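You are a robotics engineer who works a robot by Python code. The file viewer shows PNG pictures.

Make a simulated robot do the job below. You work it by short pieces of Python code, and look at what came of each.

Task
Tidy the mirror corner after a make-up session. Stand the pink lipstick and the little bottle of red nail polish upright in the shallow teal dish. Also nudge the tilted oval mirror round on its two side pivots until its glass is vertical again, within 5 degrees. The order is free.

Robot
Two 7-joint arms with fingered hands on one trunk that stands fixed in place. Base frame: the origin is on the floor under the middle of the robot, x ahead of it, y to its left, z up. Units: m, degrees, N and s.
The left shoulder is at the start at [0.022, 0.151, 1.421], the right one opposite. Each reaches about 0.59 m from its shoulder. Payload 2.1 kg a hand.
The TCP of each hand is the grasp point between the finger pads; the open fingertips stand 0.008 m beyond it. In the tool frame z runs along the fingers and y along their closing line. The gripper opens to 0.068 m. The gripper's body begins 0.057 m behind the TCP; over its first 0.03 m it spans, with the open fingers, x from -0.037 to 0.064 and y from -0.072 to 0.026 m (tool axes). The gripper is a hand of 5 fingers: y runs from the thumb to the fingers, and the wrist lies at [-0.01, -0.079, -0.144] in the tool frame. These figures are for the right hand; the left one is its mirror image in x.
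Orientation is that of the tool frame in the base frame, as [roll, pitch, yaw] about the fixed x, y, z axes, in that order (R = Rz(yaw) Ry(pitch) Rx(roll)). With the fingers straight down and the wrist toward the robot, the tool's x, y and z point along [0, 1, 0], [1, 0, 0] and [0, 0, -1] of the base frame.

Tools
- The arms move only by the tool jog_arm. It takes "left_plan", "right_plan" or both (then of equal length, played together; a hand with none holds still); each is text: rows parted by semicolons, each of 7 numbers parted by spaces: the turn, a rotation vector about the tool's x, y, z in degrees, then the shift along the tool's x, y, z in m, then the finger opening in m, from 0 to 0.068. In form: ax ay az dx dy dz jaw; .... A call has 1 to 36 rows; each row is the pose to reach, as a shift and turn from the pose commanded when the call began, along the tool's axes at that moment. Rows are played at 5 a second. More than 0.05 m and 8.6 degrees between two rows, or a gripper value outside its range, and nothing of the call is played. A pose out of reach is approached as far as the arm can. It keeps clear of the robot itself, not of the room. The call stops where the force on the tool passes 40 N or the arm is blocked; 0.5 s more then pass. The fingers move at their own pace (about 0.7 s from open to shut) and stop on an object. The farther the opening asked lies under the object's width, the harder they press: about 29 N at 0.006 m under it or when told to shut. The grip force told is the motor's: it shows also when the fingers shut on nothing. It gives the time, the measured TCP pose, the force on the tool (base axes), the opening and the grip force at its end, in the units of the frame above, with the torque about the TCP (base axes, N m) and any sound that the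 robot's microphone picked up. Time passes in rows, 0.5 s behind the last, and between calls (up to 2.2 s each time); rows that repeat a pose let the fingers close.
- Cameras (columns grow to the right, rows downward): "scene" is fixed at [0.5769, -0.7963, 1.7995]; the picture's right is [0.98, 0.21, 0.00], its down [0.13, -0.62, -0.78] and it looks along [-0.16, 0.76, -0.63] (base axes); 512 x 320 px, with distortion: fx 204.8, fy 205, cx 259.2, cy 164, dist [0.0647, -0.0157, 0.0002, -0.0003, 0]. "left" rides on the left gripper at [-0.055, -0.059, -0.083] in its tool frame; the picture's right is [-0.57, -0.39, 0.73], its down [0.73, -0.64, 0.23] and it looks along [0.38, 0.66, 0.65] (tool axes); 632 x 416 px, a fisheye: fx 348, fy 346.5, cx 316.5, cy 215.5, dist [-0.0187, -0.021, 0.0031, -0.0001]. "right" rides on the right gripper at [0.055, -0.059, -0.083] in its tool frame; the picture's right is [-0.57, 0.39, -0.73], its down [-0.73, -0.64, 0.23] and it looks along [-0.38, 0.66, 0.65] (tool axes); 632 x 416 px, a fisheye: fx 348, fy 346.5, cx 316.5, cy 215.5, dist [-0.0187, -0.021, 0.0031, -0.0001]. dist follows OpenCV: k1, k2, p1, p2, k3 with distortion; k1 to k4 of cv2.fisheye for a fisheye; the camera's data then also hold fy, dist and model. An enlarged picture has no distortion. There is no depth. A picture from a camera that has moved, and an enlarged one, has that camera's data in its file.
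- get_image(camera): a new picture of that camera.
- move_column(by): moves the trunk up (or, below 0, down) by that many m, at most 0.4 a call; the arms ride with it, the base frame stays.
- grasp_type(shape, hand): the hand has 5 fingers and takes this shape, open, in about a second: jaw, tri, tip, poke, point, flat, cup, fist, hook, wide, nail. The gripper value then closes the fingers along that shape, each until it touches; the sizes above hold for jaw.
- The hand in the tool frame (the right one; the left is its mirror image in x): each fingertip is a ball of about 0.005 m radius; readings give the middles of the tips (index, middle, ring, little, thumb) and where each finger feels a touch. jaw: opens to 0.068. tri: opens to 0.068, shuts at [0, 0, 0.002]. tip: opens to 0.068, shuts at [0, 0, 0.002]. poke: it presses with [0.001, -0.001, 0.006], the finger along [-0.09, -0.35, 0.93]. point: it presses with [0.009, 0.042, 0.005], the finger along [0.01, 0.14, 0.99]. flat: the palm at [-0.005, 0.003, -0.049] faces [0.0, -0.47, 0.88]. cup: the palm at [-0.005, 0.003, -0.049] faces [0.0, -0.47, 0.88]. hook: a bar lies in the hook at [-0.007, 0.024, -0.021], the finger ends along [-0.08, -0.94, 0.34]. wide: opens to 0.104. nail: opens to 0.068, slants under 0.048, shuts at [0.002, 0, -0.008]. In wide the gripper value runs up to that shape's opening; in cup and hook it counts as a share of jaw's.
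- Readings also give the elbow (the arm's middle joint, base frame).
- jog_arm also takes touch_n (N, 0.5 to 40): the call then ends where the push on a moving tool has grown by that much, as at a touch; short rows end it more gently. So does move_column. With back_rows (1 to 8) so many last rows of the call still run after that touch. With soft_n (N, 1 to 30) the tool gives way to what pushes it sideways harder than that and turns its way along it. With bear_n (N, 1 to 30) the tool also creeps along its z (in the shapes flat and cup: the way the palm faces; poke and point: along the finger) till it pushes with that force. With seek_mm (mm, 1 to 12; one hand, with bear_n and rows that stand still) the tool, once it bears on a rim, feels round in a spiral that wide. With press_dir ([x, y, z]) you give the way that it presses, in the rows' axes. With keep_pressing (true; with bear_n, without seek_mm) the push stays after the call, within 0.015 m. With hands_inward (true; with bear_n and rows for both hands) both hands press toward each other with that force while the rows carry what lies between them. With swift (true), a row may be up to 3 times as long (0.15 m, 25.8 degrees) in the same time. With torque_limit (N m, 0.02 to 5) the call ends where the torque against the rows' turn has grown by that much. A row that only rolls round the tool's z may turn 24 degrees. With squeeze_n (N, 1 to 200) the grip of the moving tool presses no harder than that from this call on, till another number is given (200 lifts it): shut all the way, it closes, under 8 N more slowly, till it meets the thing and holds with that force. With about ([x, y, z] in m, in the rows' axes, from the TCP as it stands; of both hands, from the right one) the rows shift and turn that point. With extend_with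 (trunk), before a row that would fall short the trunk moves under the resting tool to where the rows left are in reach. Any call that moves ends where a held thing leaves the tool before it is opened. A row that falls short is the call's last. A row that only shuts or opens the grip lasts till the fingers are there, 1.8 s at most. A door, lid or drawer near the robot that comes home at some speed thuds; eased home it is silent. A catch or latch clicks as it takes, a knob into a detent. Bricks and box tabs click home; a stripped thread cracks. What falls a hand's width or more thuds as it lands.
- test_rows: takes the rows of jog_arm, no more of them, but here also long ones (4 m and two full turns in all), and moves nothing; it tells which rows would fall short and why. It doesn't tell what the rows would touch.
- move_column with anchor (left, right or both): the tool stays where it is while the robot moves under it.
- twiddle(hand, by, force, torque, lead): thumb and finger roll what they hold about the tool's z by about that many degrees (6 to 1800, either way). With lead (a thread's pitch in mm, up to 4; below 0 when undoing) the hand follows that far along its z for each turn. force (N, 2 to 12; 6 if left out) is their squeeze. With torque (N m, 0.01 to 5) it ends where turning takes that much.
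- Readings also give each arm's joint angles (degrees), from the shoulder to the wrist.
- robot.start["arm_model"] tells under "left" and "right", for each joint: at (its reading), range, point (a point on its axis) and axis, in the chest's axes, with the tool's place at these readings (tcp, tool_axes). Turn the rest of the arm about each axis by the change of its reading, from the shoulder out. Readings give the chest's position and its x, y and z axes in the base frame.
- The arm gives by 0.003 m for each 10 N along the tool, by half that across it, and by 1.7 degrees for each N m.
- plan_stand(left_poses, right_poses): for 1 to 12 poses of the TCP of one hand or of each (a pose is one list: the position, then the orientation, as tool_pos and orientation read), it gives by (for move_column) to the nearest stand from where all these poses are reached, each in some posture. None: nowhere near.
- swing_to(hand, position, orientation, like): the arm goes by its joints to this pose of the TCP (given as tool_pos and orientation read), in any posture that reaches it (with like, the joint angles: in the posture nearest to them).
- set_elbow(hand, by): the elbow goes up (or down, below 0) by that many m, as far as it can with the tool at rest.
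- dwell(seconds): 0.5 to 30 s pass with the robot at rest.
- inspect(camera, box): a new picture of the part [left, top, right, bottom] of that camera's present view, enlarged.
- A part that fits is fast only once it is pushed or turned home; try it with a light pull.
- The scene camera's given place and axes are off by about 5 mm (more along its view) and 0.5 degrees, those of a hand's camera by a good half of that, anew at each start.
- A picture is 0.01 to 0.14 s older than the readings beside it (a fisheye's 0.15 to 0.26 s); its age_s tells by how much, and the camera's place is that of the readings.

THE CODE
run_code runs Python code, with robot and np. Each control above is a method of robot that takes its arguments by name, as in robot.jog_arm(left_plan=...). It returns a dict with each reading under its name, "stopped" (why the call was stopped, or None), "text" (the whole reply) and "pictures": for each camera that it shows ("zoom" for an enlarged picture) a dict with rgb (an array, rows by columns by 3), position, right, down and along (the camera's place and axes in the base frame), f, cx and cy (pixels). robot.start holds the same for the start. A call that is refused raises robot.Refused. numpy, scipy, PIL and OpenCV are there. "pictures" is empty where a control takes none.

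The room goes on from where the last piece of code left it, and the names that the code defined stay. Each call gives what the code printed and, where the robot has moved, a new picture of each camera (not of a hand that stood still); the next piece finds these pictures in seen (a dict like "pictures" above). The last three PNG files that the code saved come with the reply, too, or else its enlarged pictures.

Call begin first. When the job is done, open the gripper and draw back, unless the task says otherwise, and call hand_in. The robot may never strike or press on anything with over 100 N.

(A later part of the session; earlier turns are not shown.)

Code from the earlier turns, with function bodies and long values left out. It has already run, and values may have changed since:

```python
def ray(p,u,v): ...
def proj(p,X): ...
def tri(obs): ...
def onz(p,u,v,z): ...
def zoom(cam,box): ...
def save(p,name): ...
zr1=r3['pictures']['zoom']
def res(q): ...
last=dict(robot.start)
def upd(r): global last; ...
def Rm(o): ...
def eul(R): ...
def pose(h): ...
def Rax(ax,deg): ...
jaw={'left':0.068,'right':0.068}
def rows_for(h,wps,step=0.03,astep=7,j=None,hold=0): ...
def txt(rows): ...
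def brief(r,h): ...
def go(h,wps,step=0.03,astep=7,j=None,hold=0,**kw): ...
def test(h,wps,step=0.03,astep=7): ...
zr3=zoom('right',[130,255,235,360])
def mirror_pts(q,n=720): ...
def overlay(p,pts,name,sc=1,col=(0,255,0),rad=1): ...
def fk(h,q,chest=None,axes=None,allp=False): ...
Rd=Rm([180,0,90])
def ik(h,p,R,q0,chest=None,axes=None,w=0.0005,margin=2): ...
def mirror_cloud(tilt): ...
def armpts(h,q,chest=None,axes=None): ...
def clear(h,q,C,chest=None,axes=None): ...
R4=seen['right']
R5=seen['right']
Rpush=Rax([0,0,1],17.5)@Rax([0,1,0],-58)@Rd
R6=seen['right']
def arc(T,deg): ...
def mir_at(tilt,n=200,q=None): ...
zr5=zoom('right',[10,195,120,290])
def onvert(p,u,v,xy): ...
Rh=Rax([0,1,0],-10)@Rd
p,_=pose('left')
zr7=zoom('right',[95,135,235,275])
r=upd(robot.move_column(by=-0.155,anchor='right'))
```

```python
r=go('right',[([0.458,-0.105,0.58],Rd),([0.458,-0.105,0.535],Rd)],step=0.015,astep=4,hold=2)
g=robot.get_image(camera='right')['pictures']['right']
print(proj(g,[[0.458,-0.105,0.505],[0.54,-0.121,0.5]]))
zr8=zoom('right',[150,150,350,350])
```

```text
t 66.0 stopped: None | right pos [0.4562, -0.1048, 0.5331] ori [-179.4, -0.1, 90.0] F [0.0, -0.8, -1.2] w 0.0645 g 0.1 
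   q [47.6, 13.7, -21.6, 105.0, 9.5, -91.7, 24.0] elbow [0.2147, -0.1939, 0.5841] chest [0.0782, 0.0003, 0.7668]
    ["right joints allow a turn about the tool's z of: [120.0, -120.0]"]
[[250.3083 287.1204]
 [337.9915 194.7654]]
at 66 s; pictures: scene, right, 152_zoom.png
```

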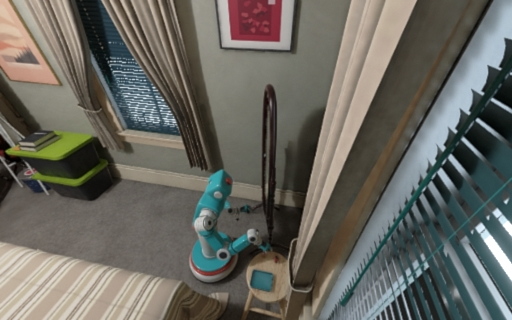

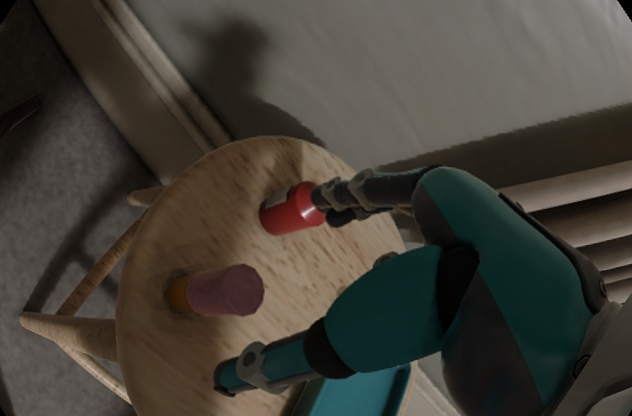

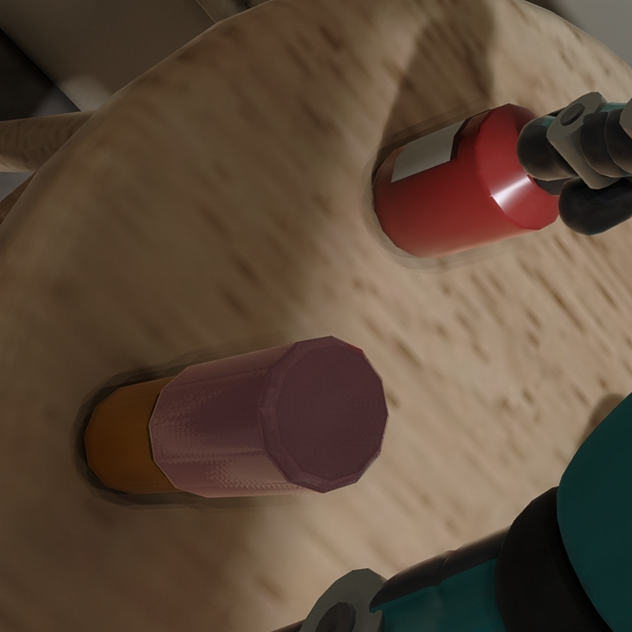

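```python
p,R=pose('right');tips=np.array(last['right_fingertips'])@R.T+p
print(proj(g,tips));print(proj(zr8,tips))
print(tri([(zr5,327,264),(zr7,268,322),(zr8,326,413)]),tri([(zr7,268,322),(zr8,326,413)]),tri([(zr5,327,264),(zr8,326,413)]))
def circ(c,r,n=40): t=np.linspace(0,2*np.pi,n);return np.array(c)+np.stack([r*np.cos(t),r*np.sin(t),0*t],1)
for z in (0.500,0.503,0.506): print(z,onz(zr8,326,413,z),onz(zr7,268,322,z),onz(zr5,327,264,z),onz(zr3,253,169,z))
X=tri([(zr5,327,264),(zr7,268,322),(zr8,326,413)])[0]
overlay(zr8,np.vstack([circ(X,0.01),circ([X[0],X[1],0.447],0.0095),tips]),'a.png',rad=2)
```

```text
[[326.1164 201.7688]
 [340.0974 220.1187]
 [415.355  321.8309]
 [435.5069 337.2289]
 [239.0916 384.4652]]
[[559.6337 161.792 ]
 [598.1208 212.4619]
 [823.0116 512.7779]
 [891.4665 567.7473]
 [295.5104 720.7691]]
(array([ 0.4553, -0.1039,  0.5075]), [0.0015, 0.0006, 0.002]) (array([ 0.4563, -0.1042,  0.5046]), [0.0012, 0.0012]) (array([ 0.4549, -0.1036,  0.5077]), [0.0017, 0.0017])
0.5 [ 0.4574 -0.1057  0.5   ] [ 0.4608 -0.1049  0.5   ] [ 0.4664 -0.1034  0.5   ] [ 0.4597 -0.1032  0.5   ]
0.503 [ 0.4559 -0.1043  0.503 ] [ 0.4587 -0.1047  0.503 ] [ 0.4628 -0.1039  0.503 ] [ 0.4593 -0.1032  0.503 ]
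0.506 [ 0.4544 -0.1028  0.506 ] [ 0.4566 -0.1046  0.506 ] [ 0.4591 -0.1043  0.506 ] [ 0.4589 -0.1031  0.506 ]
at 66 s; pictures: a.png
```

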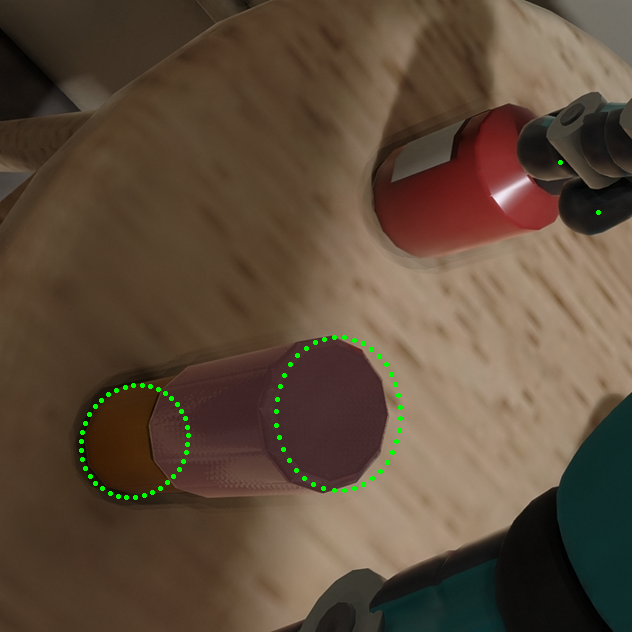

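```python
r=go('right',[([0.4565,-0.106,0.533],Rd)],j=0.045,hold=3)
r=go('right',[([0.4565,-0.106,0.486],Rd)],step=0.006,touch_n=4,hold=2)
print(r['right_fingertips'])
zr9=zoom('right',[200,180,420,400]);zs8=zoom('scene',[240,225,295,280])
```

```text
t 67.3 stopped: None | right pos [0.4582, -0.1055, 0.5332] ori [180.0, 0.0, 90.1] F [-0.2, -0.2, -0.6] w 0.0393 g 0.1 
   q [47.2, 14.0, -21.4, 105.3, 9.5, -91.2, 23.9] elbow [0.2144, -0.1951, 0.5794] chest [0.0782, 0.0003, 0.7668]
    ["right joints allow a turn about the tool's z of: [120.0, -120.0]"]
t 69.7 stopped: None | right pos [0.4565, -0.1051, 0.4855] ori [180.0, 0.0, 90.1] F [-0.7, -0.7, 0.5] w 0.0461 g 0.0 
   q [41.6, 14.0, -22.7, 99.4, 6.9, -80.1, 24.5] elbow [0.1961, -0.1934, 0.5683] chest [0.0781, 0.0003, 0.7668]
    ["right joints allow a turn about the tool's z of: [110.0, -110.0]"]
[[0.006, 0.0273, 0.0026], [-0.0067, 0.0276, 0.0032], [-0.0167, -0.0044, -0.0357], [-0.0246, -0.0053, -0.041], [0.0002, -0.0281, 0.0026]]
at 70 s; pictures: scene, right, 156_zoom.png, 157_zoom.png
```

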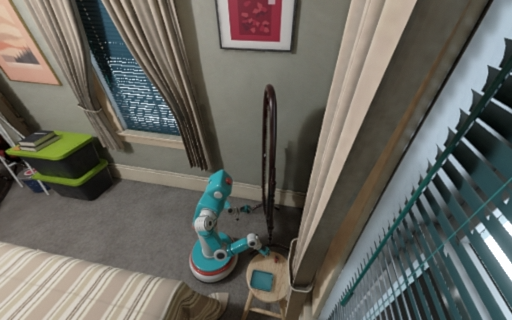

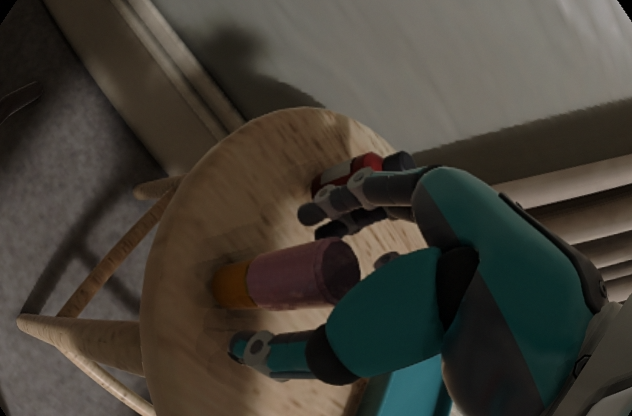

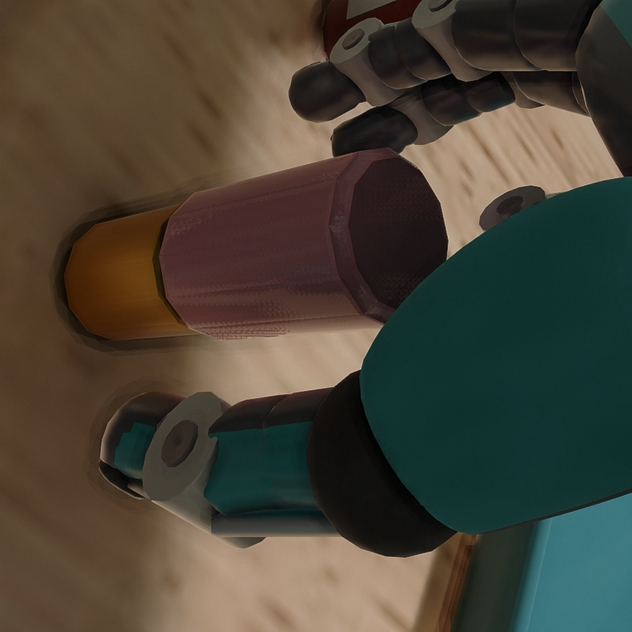

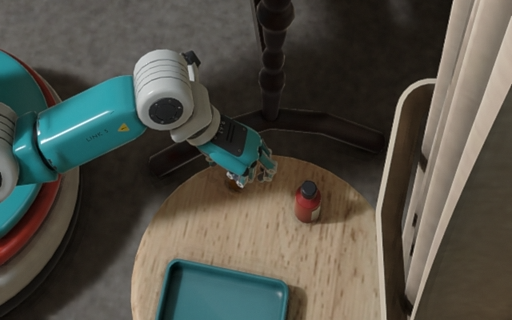

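```python
r=go('right',[([0.4565,-0.106,0.4855],Rd)],j=0.03,hold=1,squeeze_n=6)
r=go('right',[(None,None)],j=0.0,hold=5,squeeze_n=6)
print(r['right_fingertips'])
zr10=zoom('right',[200,180,420,400])
```

```text
t 70.6 stopped: None | right pos [0.4553, -0.1072, 0.4861] ori [180.0, 0.0, 90.1] F [0.7, -0.7, -0.1] w 0.0303 g 0.0 
   q [41.6, 14.1, -22.5, 99.5, 7.1, -80.1, 24.4] elbow [0.1959, -0.1966, 0.5688] chest [0.0781, 0.0003, 0.7668]
    ["right joints allow a turn about the tool's z of: [110.0, -110.0]"]
t 72.5 stopped: None | right pos [0.4553, -0.1072, 0.4861] ori [180.0, 0.0, 90.1] F [0.4, -0.7, -0.2] w 0.0165 g 4.2 
   q [41.6, 14.1, -22.5, 99.5, 7.1, -80.1, 24.4] elbow [0.1959, -0.1966, 0.5688] chest [0.0781, 0.0003, 0.7668]
    ["right joints allow a turn about the tool's z of: [110.0, -110.0]"]
    ['right_touch: [[0.0037, 0.0102, 0.0017], [-0.0042, 0.009, 0.0024], -, -, [0.001, -0.0101, 0.0017]]']
[[0.006, 0.0127, 0.0012], [-0.0056, 0.0114, 0.0021], [-0.0159, -0.0051, -0.0396], [-0.0233, -0.006, -0.0447], [0.0004, -0.0132, 0.0026]]
at 73 s; pictures: scene, right, 161_zoom.png
```

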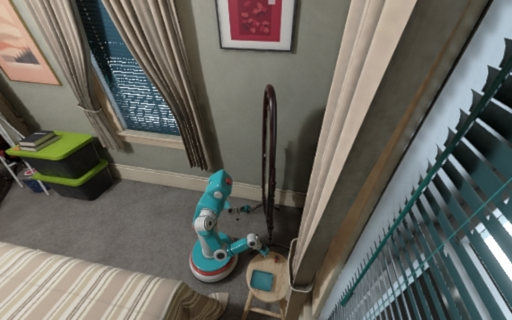

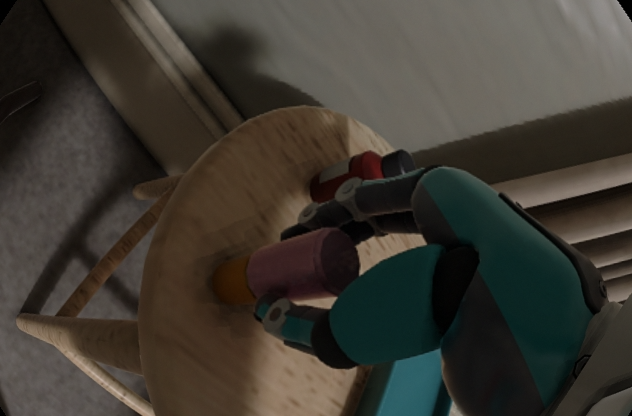

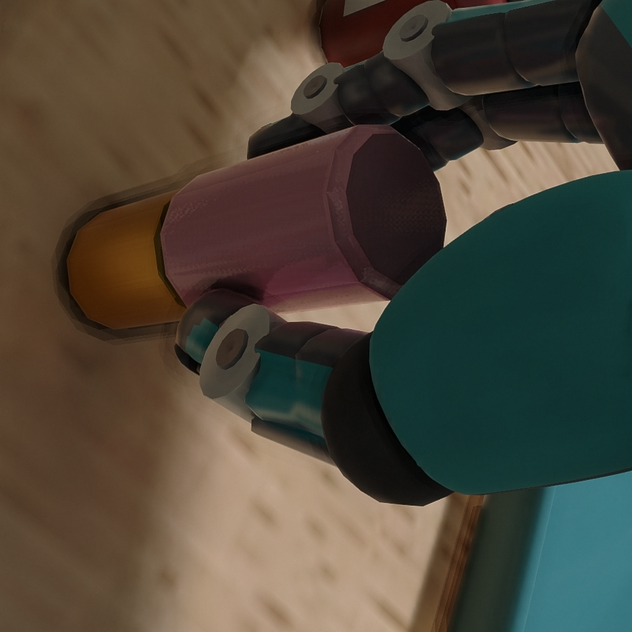

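```python
def rel(h,d,step=0.006,j=None,hold=0,**kw):
    p,R=pose(h);return go(h,[(p+np.array(d,float),R)],step=step,j=j,hold=hold,**kw)
zgrab_l=pose('right')[0][2]
r=rel('right',[0,0,0.05],step=0.007,hold=1)
zr11=zoom('right',[200,180,420,400])
```

```text
t 74.5 stopped: None | right pos [0.4563, -0.1069, 0.536] ori [180.0, 0.0, 90.1] F [-0.7, -0.9, 0.3] w 0.0166 g 4.4 
   q [47.1, 14.0, -21.0, 106.3, 9.6, -92.2, 23.7] elbow [0.2143, -0.1959, 0.5834] chest [0.0782, 0.0003, 0.7668]
    ["right joints allow a turn about the tool's z of: [120.0, -120.0]"]
    ['right_touch: [[0.0052, 0.0102, 0.0021], [-0.0041, 0.0075, 0.001], -, -, [0.0013, -0.0084, 0.0022]]']
at 75 s; pictures: scene, right, 164_zoom.png
```

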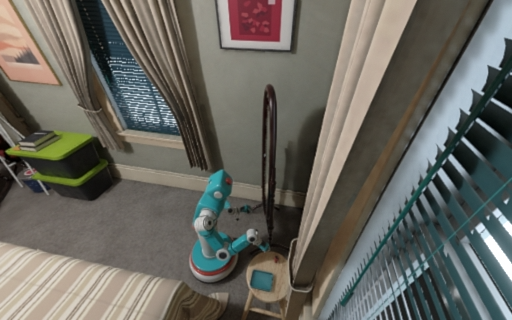

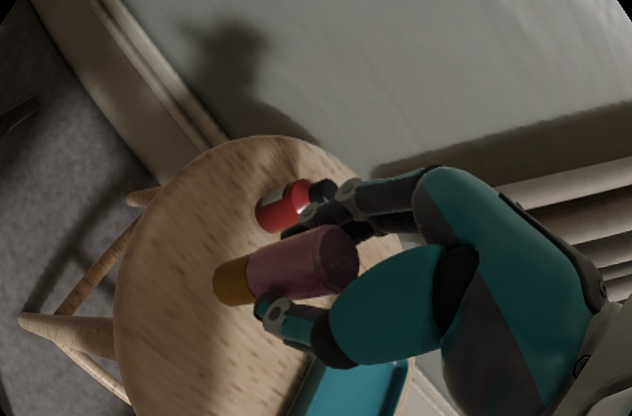

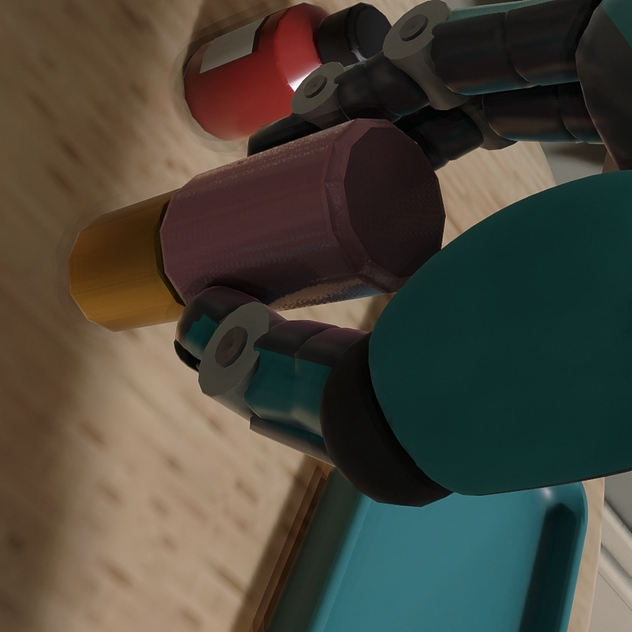

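```python
Rp=Rax([0,0,1],-10)@Rd
r=go('right',[([0.449,-0.269,0.536],Rp)],step=0.015,astep=3,hold=2)
g=robot.get_image(camera='right')['pictures']['right']
dish=np.array([[0.4165,-0.2158,0.456],[0.5384,-0.2129,0.456],[0.5398,-0.3063,0.456],[0.4183,-0.3088,0.456]])
dl=np.vstack([dish[i]+(dish[(i+1)%4]-dish[i])*k for i in range(4) for k in np.linspace(0,1,20)])
p,R=pose('right')
overlay(g,np.vstack([dl,circ([p[0],p[1],0.45],0.01)]),'a.png',2)
zs8=zoom('scene',[235,240,295,300]);save(zs8,'b.png')
```

```text
t 77.2 stopped: None | right pos [0.4487, -0.2702, 0.5365] ori [179.9, 0.0, 80.0] F [0.9, 0.5, -0.4] w 0.0139 g 4.0 
   q [39.6, 32.5, 1.8, 101.4, 25.7, -84.4, 13.2] elbow [0.1846, -0.2695, 0.5977] chest [0.0779, -0.0002, 0.7664]
    ["right joints allow a turn about the tool's z of: [130.0, -100.0]"]
    ['right_touch: [[0.0041, 0.0106, 0.0031], [-0.0044, 0.008, 0.0042], -, -, [0.0021, -0.009, 0.0017]]']
at 77 s; pictures: scene, right, a.png, b.png
```

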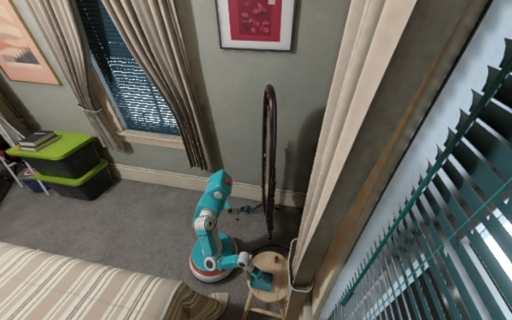

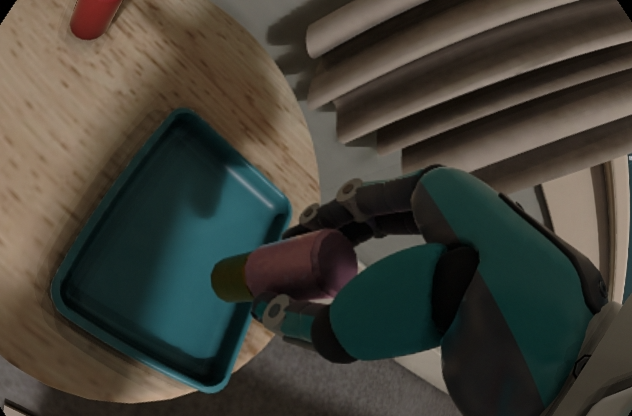

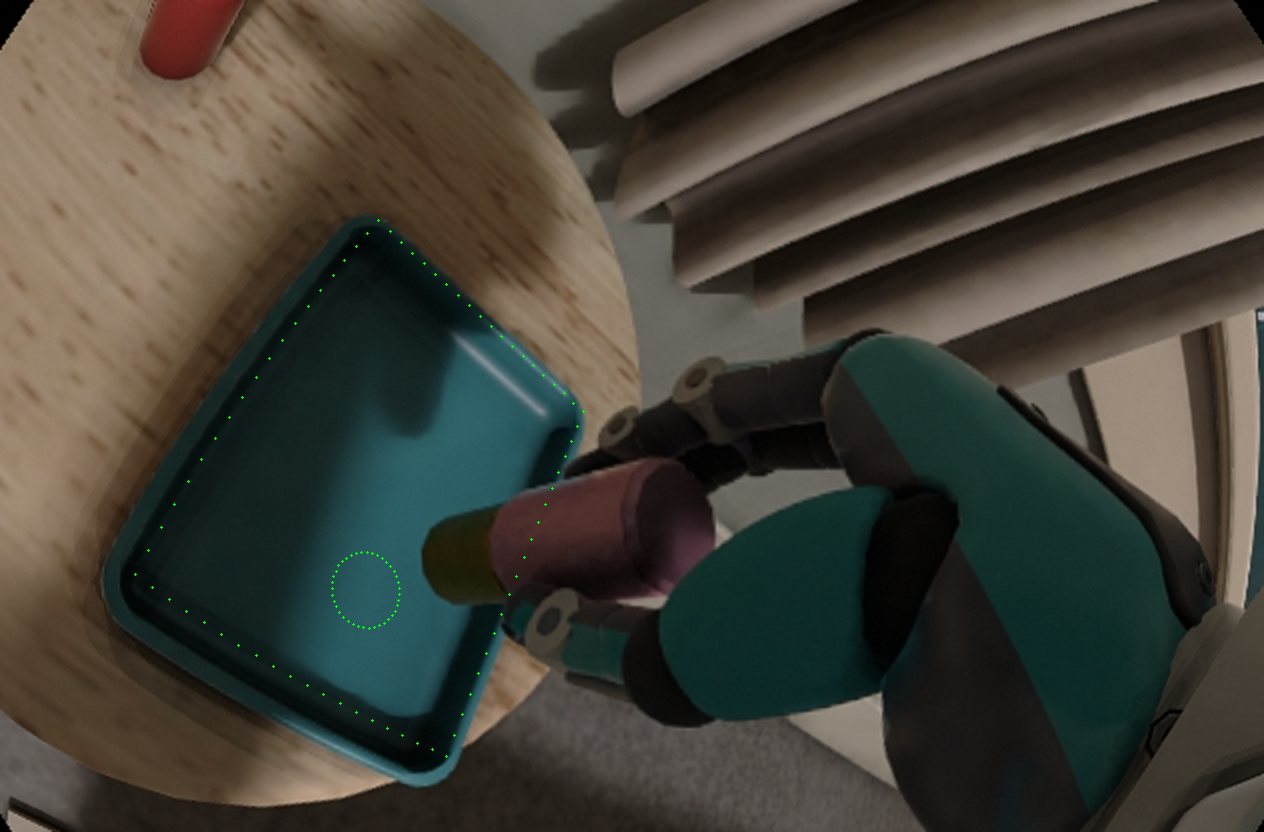

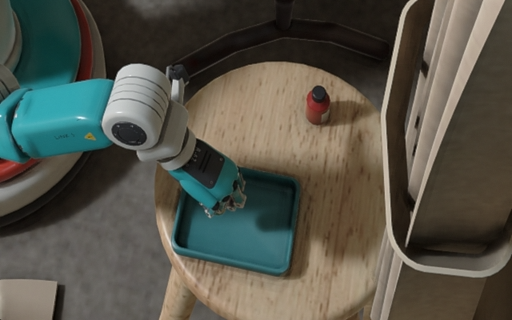

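```python
p,R=pose('right')
r=rel('right',[0,0,0.500-p[2]],step=0.006,hold=1)
p,R=pose('right')
r=rel('right',[0,0,0.4855-p[2]],step=0.001,touch_n=2)
r=upd(robot.dwell(seconds=1));print(r['right_ft_force'],r.get('right_mean force'),r['right_tool_pos'])
zr12=zoom('right',[160,180,380,400])
```

```text
t 79.0 stopped: None | right pos [0.4481, -0.2701, 0.4998] ori [179.9, 0.1, 80.0] F [0.6, 0.0, -0.7] w 0.0144 g 4.5 
   q [35.7, 30.5, 0.9, 96.9, 23.4, -76.2, 12.3] elbow [0.1715, -0.2621, 0.5881] chest [0.0779, -0.0002, 0.7664]
    ["right joints allow a turn about the tool's z of: [120.0, -90.0]"]
    ['right_touch: [[0.005, 0.0103, 0.0022], [-0.0047, 0.0084, 0.0021], -, -, [0.0004, -0.0091, 0.0023]]']
t 82.1 stopped: stopped in row 13 (right hand): the force on the tool changed by as much as was asked; the commanded pose now lies on the row's line, as far along as the tool got | right pos [0.4481, -0.2696, 0.4902] ori [179.9, 0.1, 80.0] F [0.2, -0.4, 1.0] w 0.0162 g 5.0 
   q [34.9, 30.0, 0.6, 95.4, 23.0, -73.9, 11.9] elbow [0.1662, -0.2606, 0.585] chest [0.0778, -0.0001, 0.7664]
    ["right joints allow a turn about the tool's z of: [120.0, -90.0]", "stopped in row 13 (right hand): the force on the tool changed by as much as was asked; the commanded pose now lies on the row's line, as far along as the tool got"]
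    ['right_touch: [[0.0048, 0.0095, 0.0016], [-0.0041, 0.0083, 0.0022], -, -, [0.002, -0.0106, 0.002]]']
[-0.2, -0.3, 0.8] [-0.18, 0.13, 0.45] [0.4482, -0.2696, 0.4903]
at 83 s; pictures: scene, right, 173_zoom.png
```

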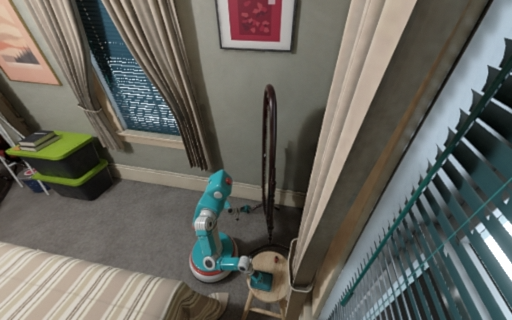

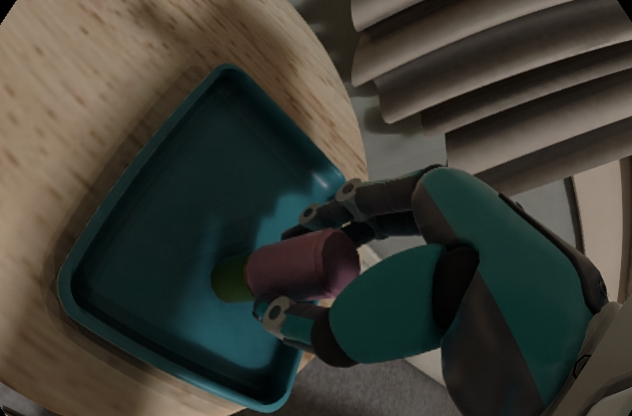

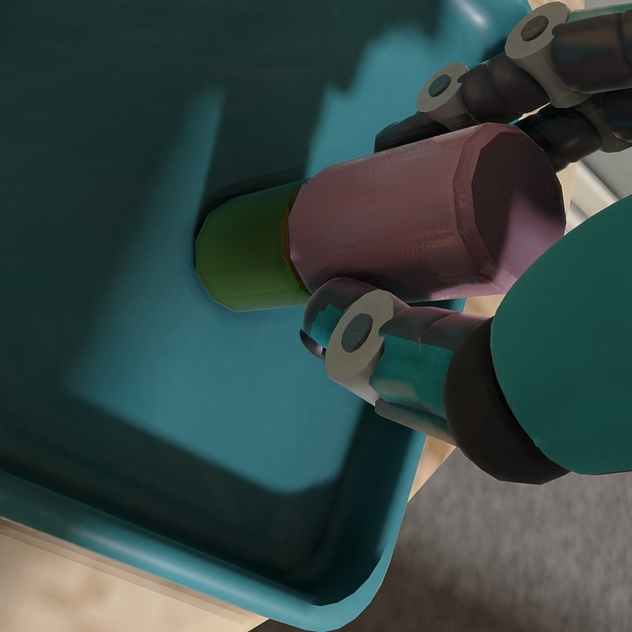

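```python
def fingers(h,js,**kw):
    r=upd(robot.jog_arm(**{h+'_plan':txt([[0,0,0,0,0,0,j] for j in js])},**kw));jaw[h]=js[-1];brief(r,h);return r
r=fingers('right',[0.02,0.024,0.028,0.034,0.04,0.045,0.045])
zr12=zoom('right',[160,180,380,400])
if r['right_width']>0.038:
    r=rel('right',[0,0,0.065],step=0.008,hold=1)
zs8=zoom('scene',[235,240,295,300])
```

```text
t 86.0 stopped: None | right pos [0.4482, -0.2696, 0.4901] ori [179.9, 0.1, 80.0] F [0.4, 0.9, 0.3] w 0.0453 g 0.1 
   q [34.8, 30.0, 0.7, 95.4, 23.0, -73.8, 11.9] elbow [0.1662, -0.2606, 0.585] chest [0.0779, -0.0002, 0.7664]
    ["right joints allow a turn about the tool's z of: [120.0, -90.0]"]
t 88.5 stopped: None | right pos [0.4487, -0.2702, 0.5556] ori [179.9, 0.1, 80.0] F [-0.6, 1.3, -0.9] w 0.0454 g 0.1 
   q [42.1, 33.4, 1.8, 103.1, 26.8, -88.4, 13.8] elbow [0.1879, -0.2688, 0.6033] chest [0.078, -0.0002, 0.7664]
    ["right joints allow a turn about the tool's z of: [130.0, -100.0]"]
at 88 s; pictures: scene, right, 176_zoom.png, 178_zoom.png
```

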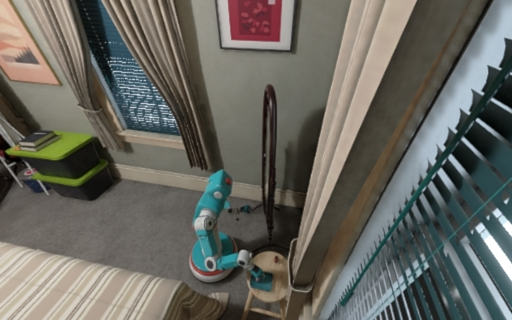

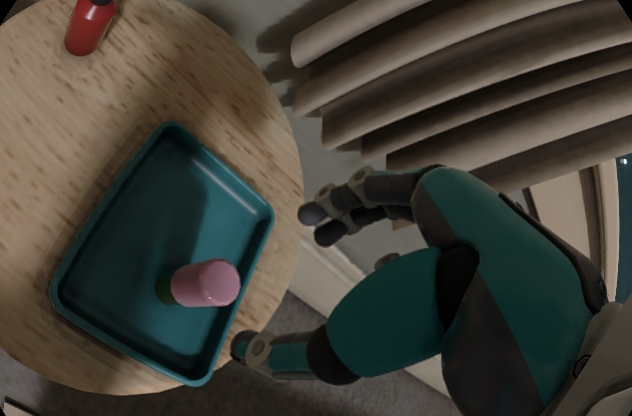

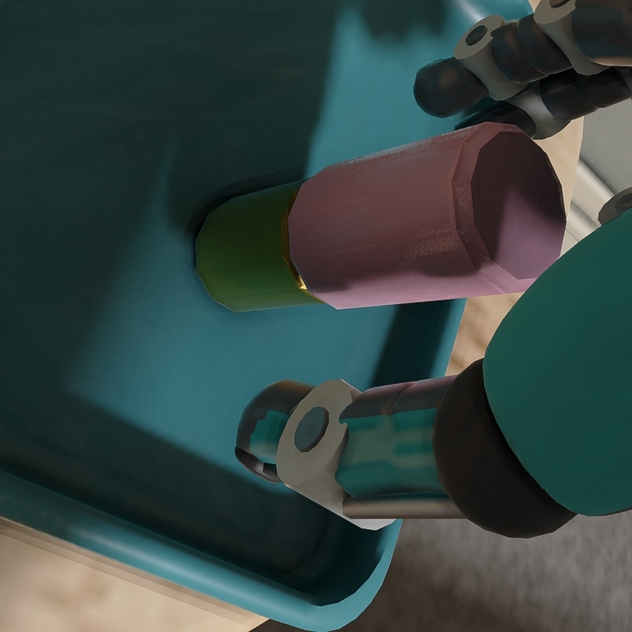

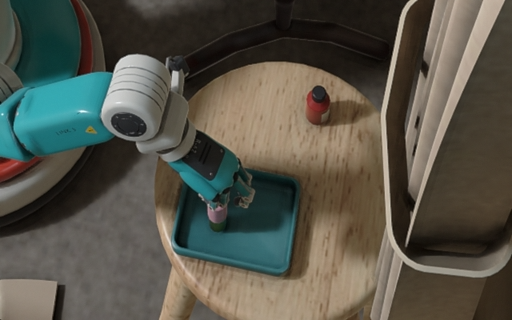

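```python
r=go('right',[([0.539,-0.122,0.556],Rd),([0.539,-0.122,0.53],Rd)],step=0.018,astep=3,j=0.054,hold=2)
zr13=zoom('right',[150,180,350,380])
```

```text
t 91.5 stopped: None | right pos [0.5393, -0.121, 0.5292] ori [-180.0, 0.0, 89.8] F [0.1, 0.2, -0.3] w 0.0547 g 0.1 
   q [65.8, 11.8, -24.4, 70.1, 15.0, -74.3, 18.9] elbow [0.2655, -0.1846, 0.6298] chest [0.0782, 0.0002, 0.7665]
    ["right joints allow a turn about the tool's z of: [60.0, -50.0]"]
at 92 s; pictures: scene, right, 181_zoom.png
```

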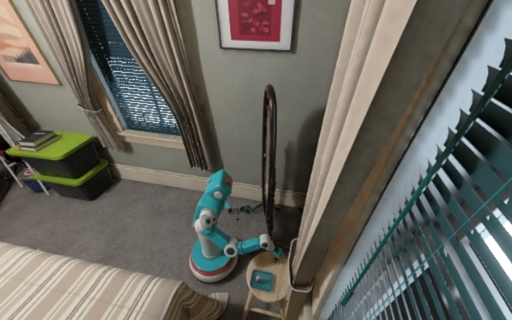

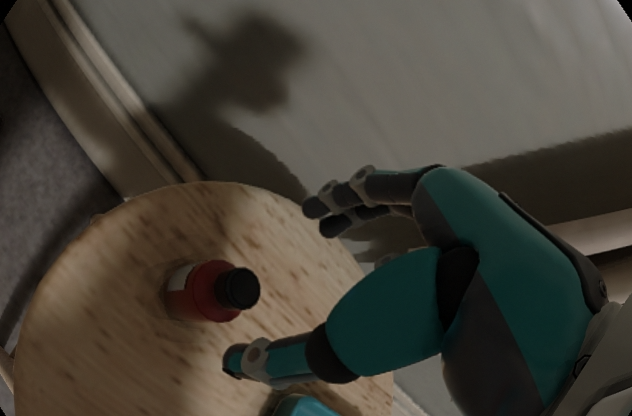

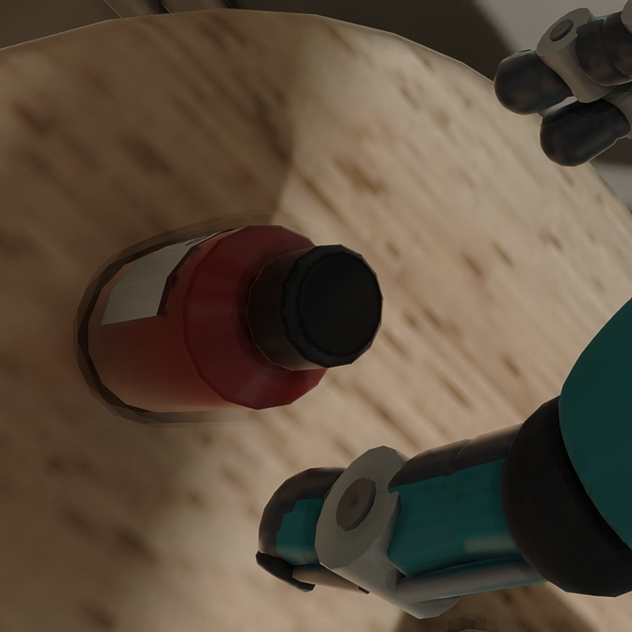

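```python
X,e=tri([(zr5,528,211),(zr7,554,178),(zr13,337,305)]);print(X,e,tri([(zr7,554,178),(zr13,337,305)]))
print('shoulder',onvert(zr13,262,317,X[:2]),'base',onvert(zr13,160,330,X[:2]))
tgt=np.array([X[0]+0.001,X[1]-0.0015,0.53])
r=go('right',[(tgt,Rd)],hold=1)
tgt[2]=0.475
r=go('right',[(tgt,Rd)],step=0.006,touch_n=4,hold=2)
print(r['right_fingertips'])
zr14=zoom('right',[200,180,420,400])
```

```text
[ 0.5369 -0.1203  0.5038] [0.0011, 0.0005, 0.0011] (array([ 0.5374, -0.1204,  0.5023]), [0.0005, 0.0005])
shoulder [ 0.5371 -0.1201  0.4825] base [ 0.5374 -0.1198  0.4489]
t 92.2 stopped: None | right pos [0.5376, -0.1212, 0.5304] ori [179.9, 0.0, 89.8] F [0.3, -1.0, -0.1] w 0.0547 g 0.1 
   q [65.5, 12.1, -24.2, 71.2, 15.1, -74.9, 19.0] elbow [0.2655, -0.1847, 0.6284] chest [0.0781, 0.0002, 0.7665]
    ["right joints allow a turn about the tool's z of: [60.0, -50.0]"]
t 95.0 stopped: None | right pos [0.5387, -0.1216, 0.4749] ori [-179.9, 0.0, 90.3] F [0.0, -0.7, 0.0] w 0.0547 g 0.0 
   q [62.2, 10.3, -25.2, 60.6, 13.6, -61.9, 17.9] elbow [0.2596, -0.1809, 0.6145] chest [0.0781, 0.0002, 0.7665]
    ["right joints allow a turn about the tool's z of: [50.0, -40.0]"]
[[0.0059, 0.0305, 0.0027], [-0.0054, 0.0317, 0.0017], [-0.0166, -0.0042, -0.0372], [-0.0242, -0.0063, -0.0414], [-0.0001, -0.0327, 0.0025]]
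at 95 s; pictures: scene, right, 185_zoom.png
```

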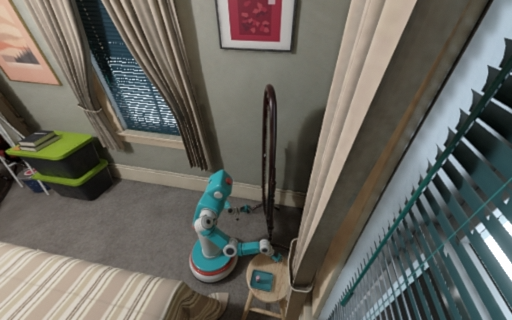

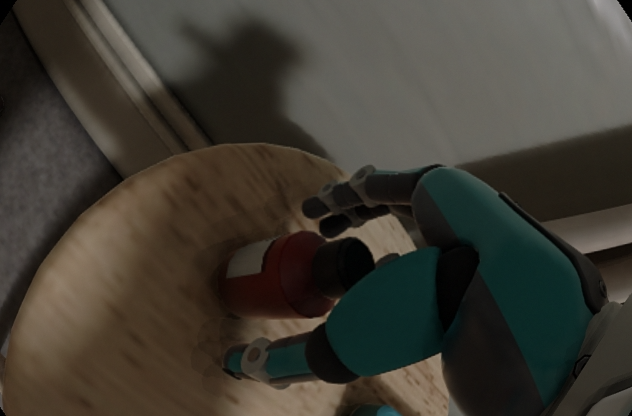

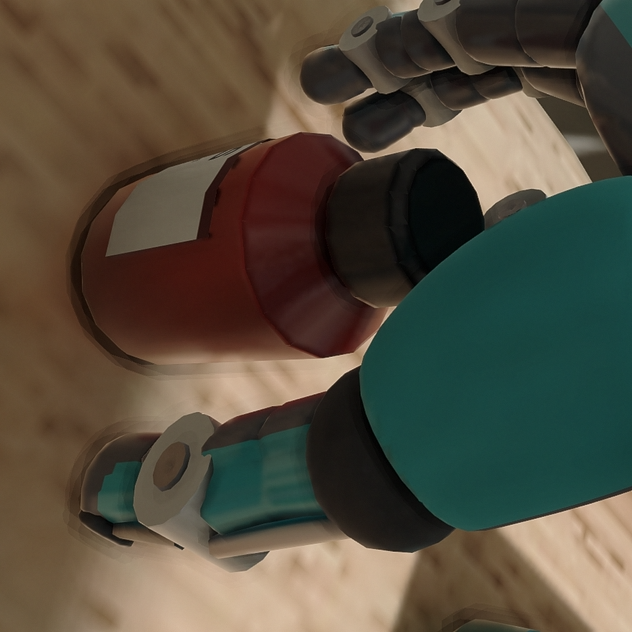

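```python
r=fingers('right',[0.04,0.04],squeeze_n=6)
r=fingers('right',[0.0]*6,squeeze_n=6)
print(r['right_fingertips'])
zr15=zoom('right',[200,180,420,400])
zgrab_p=pose('right')[0][2]
if 0.018<r['right_width']<0.033:
    r=rel('right',[0,0,0.06],step=0.007,hold=1)
    zr16=zoom('right',[200,180,420,400])
```

```text
t 96.4 stopped: None | right pos [0.5388, -0.1216, 0.4751] ori [-180.0, 0.0, 90.3] F [-0.4, 0.2, 0.0] w 0.0401 g 0.0 
   q [62.3, 10.3, -25.2, 60.5, 13.6, -61.8, 17.9] elbow [0.2596, -0.1809, 0.6145] chest [0.0781, 0.0002, 0.7665]
    ["right joints allow a turn about the tool's z of: [50.0, -40.0]"]
t 98.9 stopped: None | right pos [0.5388, -0.1216, 0.475] ori [-180.0, 0.0, 90.3] F [-0.1, 0.0, 0.4] w 0.0225 g 5.9 
   q [62.2, 10.3, -25.2, 60.5, 13.6, -61.8, 17.9] elbow [0.2596, -0.1809, 0.6145] chest [0.0782, 0.0002, 0.7665]
    ["right joints allow a turn about the tool's z of: [50.0, -40.0]"]
    ['right_touch: [[0.0046, 0.0129, 0.0023], [-0.0049, 0.0124, 0.0022], -, -, [-0.0007, -0.0148, 0.0013]]']
[[0.0067, 0.015, 0.0027], [-0.0061, 0.015, 0.0017], [-0.017, -0.0047, -0.0413], [-0.0245, -0.0054, -0.0449], [-0.0004, -0.0171, 0.0016]]
t 101.1 stopped: None | right pos [0.5371, -0.1234, 0.5367] ori [-179.8, 0.0, 90.3] F [0.0, 0.2, -0.7] w 0.0221 g 6.0 
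   q [65.9, 12.2, -23.6, 72.0, 15.4, -76.2, 18.1] elbow [0.2646, -0.183, 0.6308] chest [0.0782, 0.0001, 0.7665]
    ["right joints allow a turn about the tool's z of: [60.0, -60.0]"]
    ['right_touch: [[0.0047, 0.013, 0.0026], [-0.0041, 0.0121, 0.002], -, -, [0.0004, -0.0144, 0.0017]]']
at 101 s; pictures: scene, right, 189_zoom.png, 191_zoom.png
```

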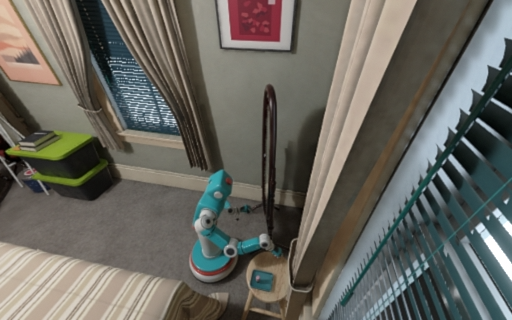

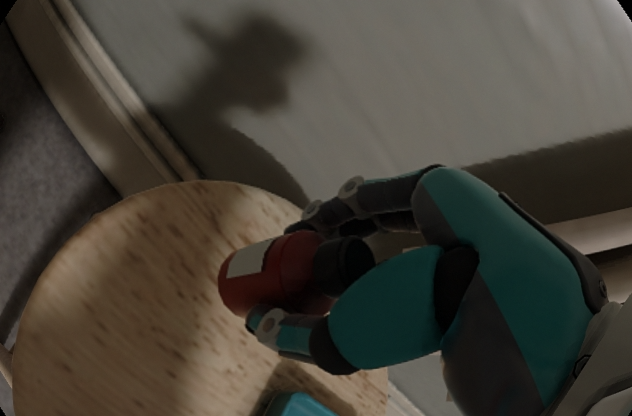

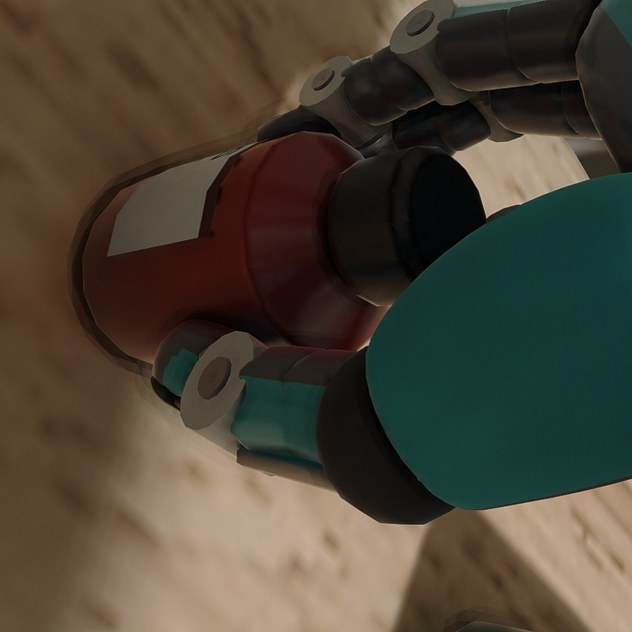

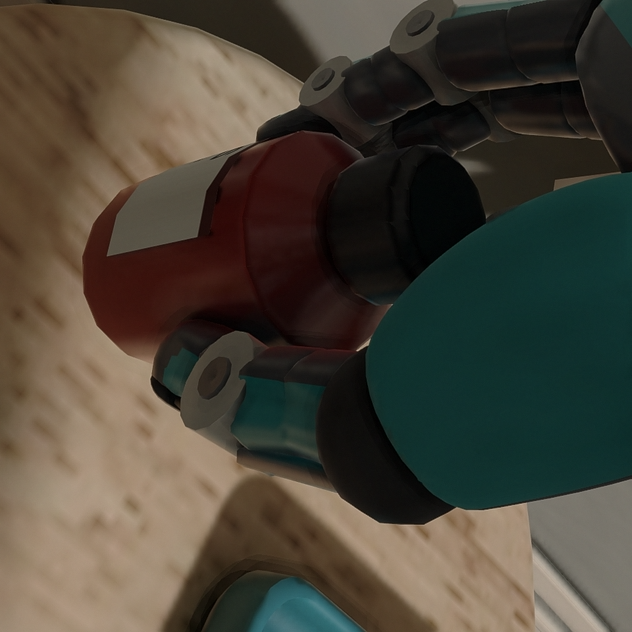

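```python
Rp=Rax([0,0,1],-24)@Rd
test('right',[([0.498,-0.251,0.537],Rp),([0.498,-0.251,0.472],Rp)])
r=go('right',[([0.498,-0.251,0.537],Rp)],step=0.012,astep=2.5,hold=2)
g=robot.get_image(camera='right')['pictures']['right']
p,R=pose('right')
overlay(g,np.vstack([circ([p[0],p[1],0.45],0.014),circ([0.448,-0.27,0.509],0.01)]),'a.png',2)
zs8=zoom('scene',[235,240,295,300]);save(zs8,'b.png')
```

```text
every row is in reach
right fingertips at the last pose, as now bent (base frame): [[0.515, -0.251, 0.468], [0.51, -0.262, 0.469], [0.487, -0.264, 0.512], [0.483, -0.27, 0.515], [0.483, -0.243, 0.468]]
t 104.3 stopped: None | right pos [0.4976, -0.2514, 0.5358] ori [179.9, -0.2, 66.3] F [-0.8, 0.5, 0.1] w 0.0221 g 6.3 
   q [54.3, 26.4, -10.7, 85.9, 12.4, -83.6, 29.1] elbow [0.2261, -0.2422, 0.6158] chest [0.078, -0.0003, 0.7665]
    ["right joints allow a turn about the tool's z of: [80.0, -80.0]"]
    ['right_touch: [[0.0054, 0.0134, 0.0026], [-0.0048, 0.0113, 0.0019], -, -, [-0.0001, -0.0137, 0.0016]]']
at 104 s; pictures: scene, right, a.png, b.png
```

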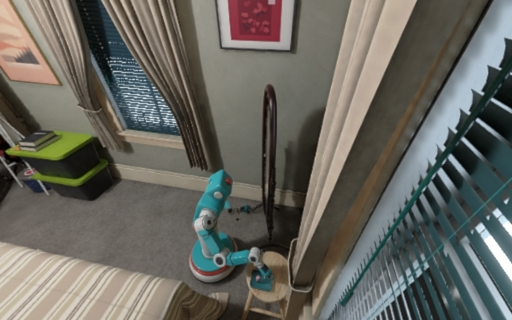

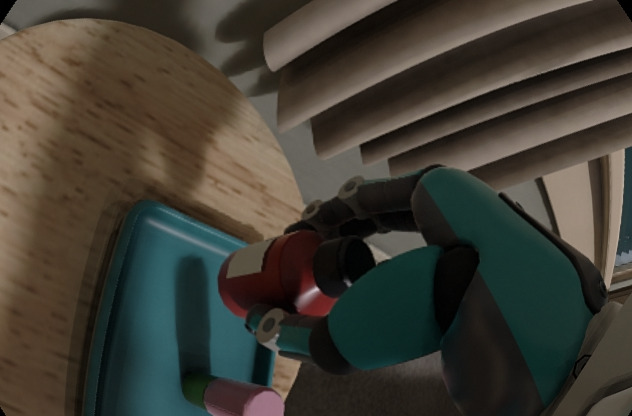

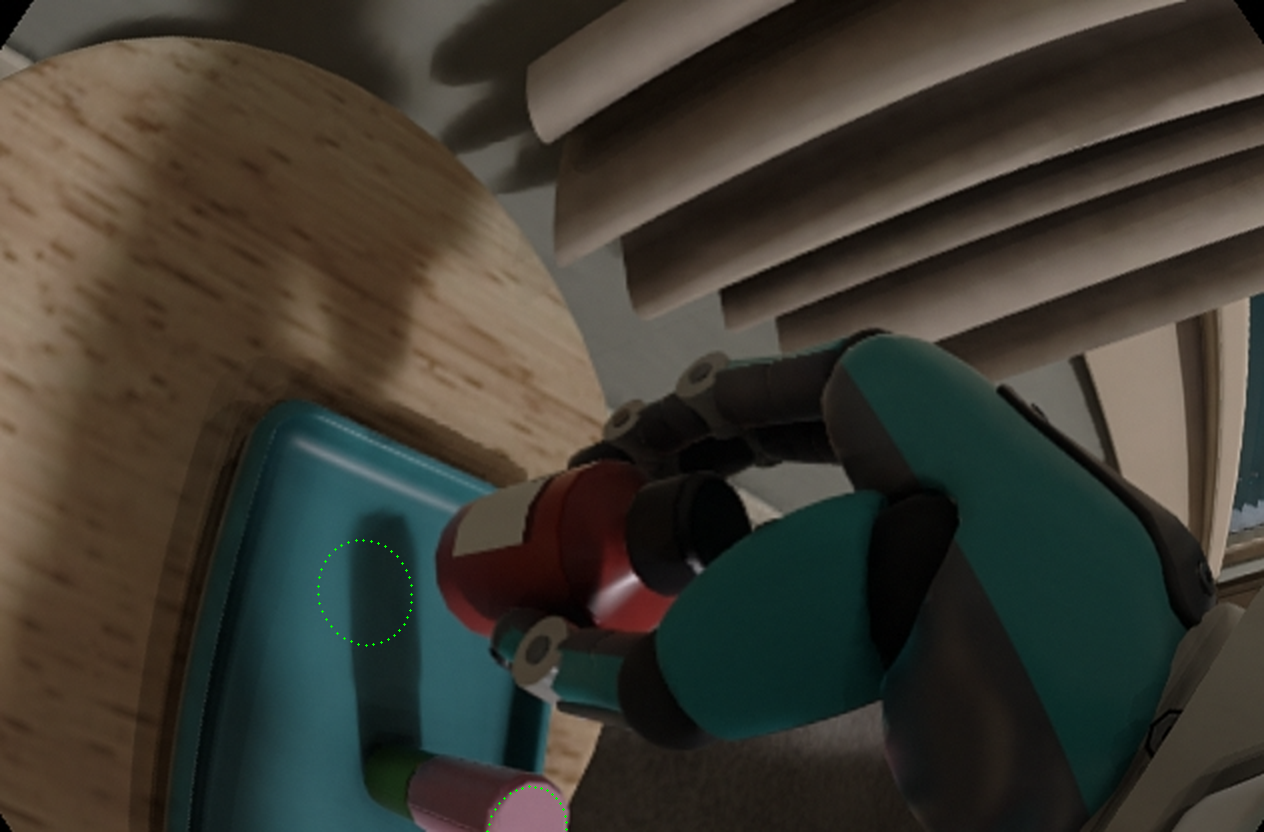

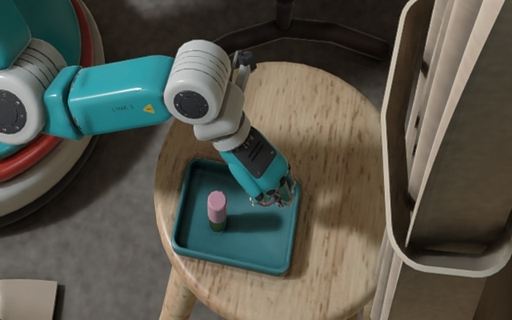

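```python
p,R=pose('right')
r=rel('right',[0,0,0.488-p[2]],step=0.005,hold=1)
p,R=pose('right')
r=rel('right',[0,0,0.4745-p[2]],step=0.001,touch_n=2)
r=upd(robot.dwell(seconds=1));print(r['right_ft_force'],r.get('right_mean force'),r['right_tool_pos'])
zr17=zoom('right',[160,180,380,400]);zs8=zoom('scene',[235,240,295,300])
```

```text
t 106.6 stopped: None | right pos [0.4975, -0.2507, 0.4883] ori [179.9, -0.2, 66.3] F [0.4, -0.7, -0.4] w 0.0221 g 6.1 
   q [50.2, 24.5, -11.5, 78.8, 10.0, -72.8, 30.0] elbow [0.2175, -0.2372, 0.6014] chest [0.0779, -0.0003, 0.7665]
    ["right joints allow a turn about the tool's z of: [70.0, -70.0]"]
    ['right_touch: [[0.0049, 0.0134, 0.0032], [-0.0049, 0.0117, 0.0017], -, -, [0.0, -0.0137, 0.0022]]']
t 109.7 stopped: stopped in row 13 (right hand): the force on the tool changed by as much as was asked; the commanded pose now lies on the row's line, as far along as the tool got | right pos [0.4977, -0.2523, 0.4784] ori [179.9, -0.2, 66.3] F [0.0, 0.0, -0.1] w 0.0221 g 6.0 
   q [49.6, 24.1, -11.7, 76.9, 9.5, -70.5, 30.1] elbow [0.2152, -0.2325, 0.6009] chest [0.0778, -0.0001, 0.7665]
    ["right joints allow a turn about the tool's z of: [70.0, -70.0]", "stopped in row 13 (right hand): the force on the tool changed by as much as was asked; the commanded pose now lies on the row's line, as far along as the tool got"]
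    ['right_touch: [[0.0052, 0.0128, 0.0026], [-0.0048, 0.0119, 0.0017], -, -, [0.0007, -0.0151, 0.0017]]']
[-0.1, -0.3, 0.9] [0.1, 0.23, 0.81] [0.4977, -0.2524, 0.4785]
at 111 s; pictures: scene, right, 201_zoom.png, 202_zoom.png
```

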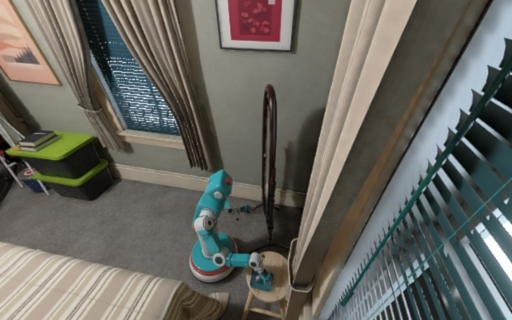

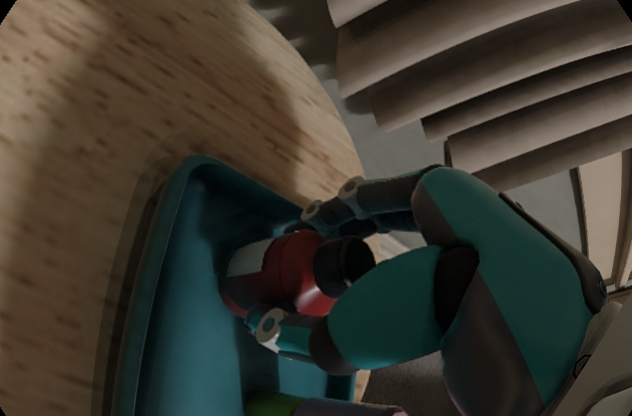

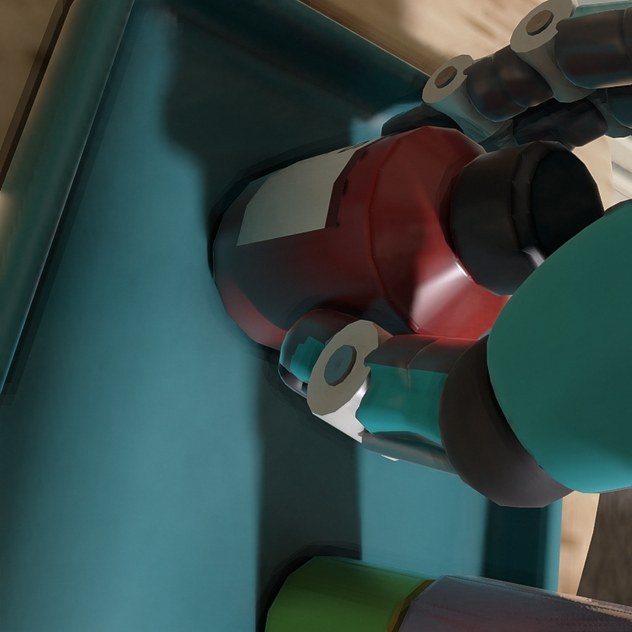

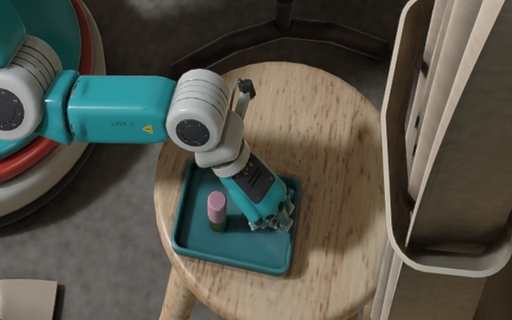

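```python
r=fingers('right',[0.027,0.031,0.035,0.04,0.045,0.045,0.045])
zr18=zoom('right',[160,180,380,400])
if r['right_width']>0.04:
    r=rel('right',[0,0,0.085],step=0.007,hold=1)
zs8=zoom('scene',[235,240,295,300])
```

```text
t 113.3 stopped: None | right pos [0.4977, -0.2525, 0.4781] ori [179.9, -0.2, 66.3] F [0.7, -0.1, -0.8] w 0.0454 g 0.0 
   q [49.6, 24.1, -11.7, 76.9, 9.5, -70.4, 30.1] elbow [0.2148, -0.2369, 0.599] chest [0.0779, -0.0002, 0.7665]
    ["right joints allow a turn about the tool's z of: [70.0, -70.0]"]
t 116.2 stopped: None | right pos [0.4985, -0.2506, 0.5621] ori [179.9, -0.2, 66.3] F [0.3, -0.1, -0.7] w 0.0454 g 0.0 
   q [57.6, 26.6, -9.9, 88.1, 13.1, -89.0, 28.0] elbow [0.2342, -0.2431, 0.6215] chest [0.0779, -0.0003, 0.7665]
    ["right joints allow a turn about the tool's z of: [80.0, -90.0]"]
at 116 s; pictures: scene, right, 205_zoom.png, 207_zoom.png
```

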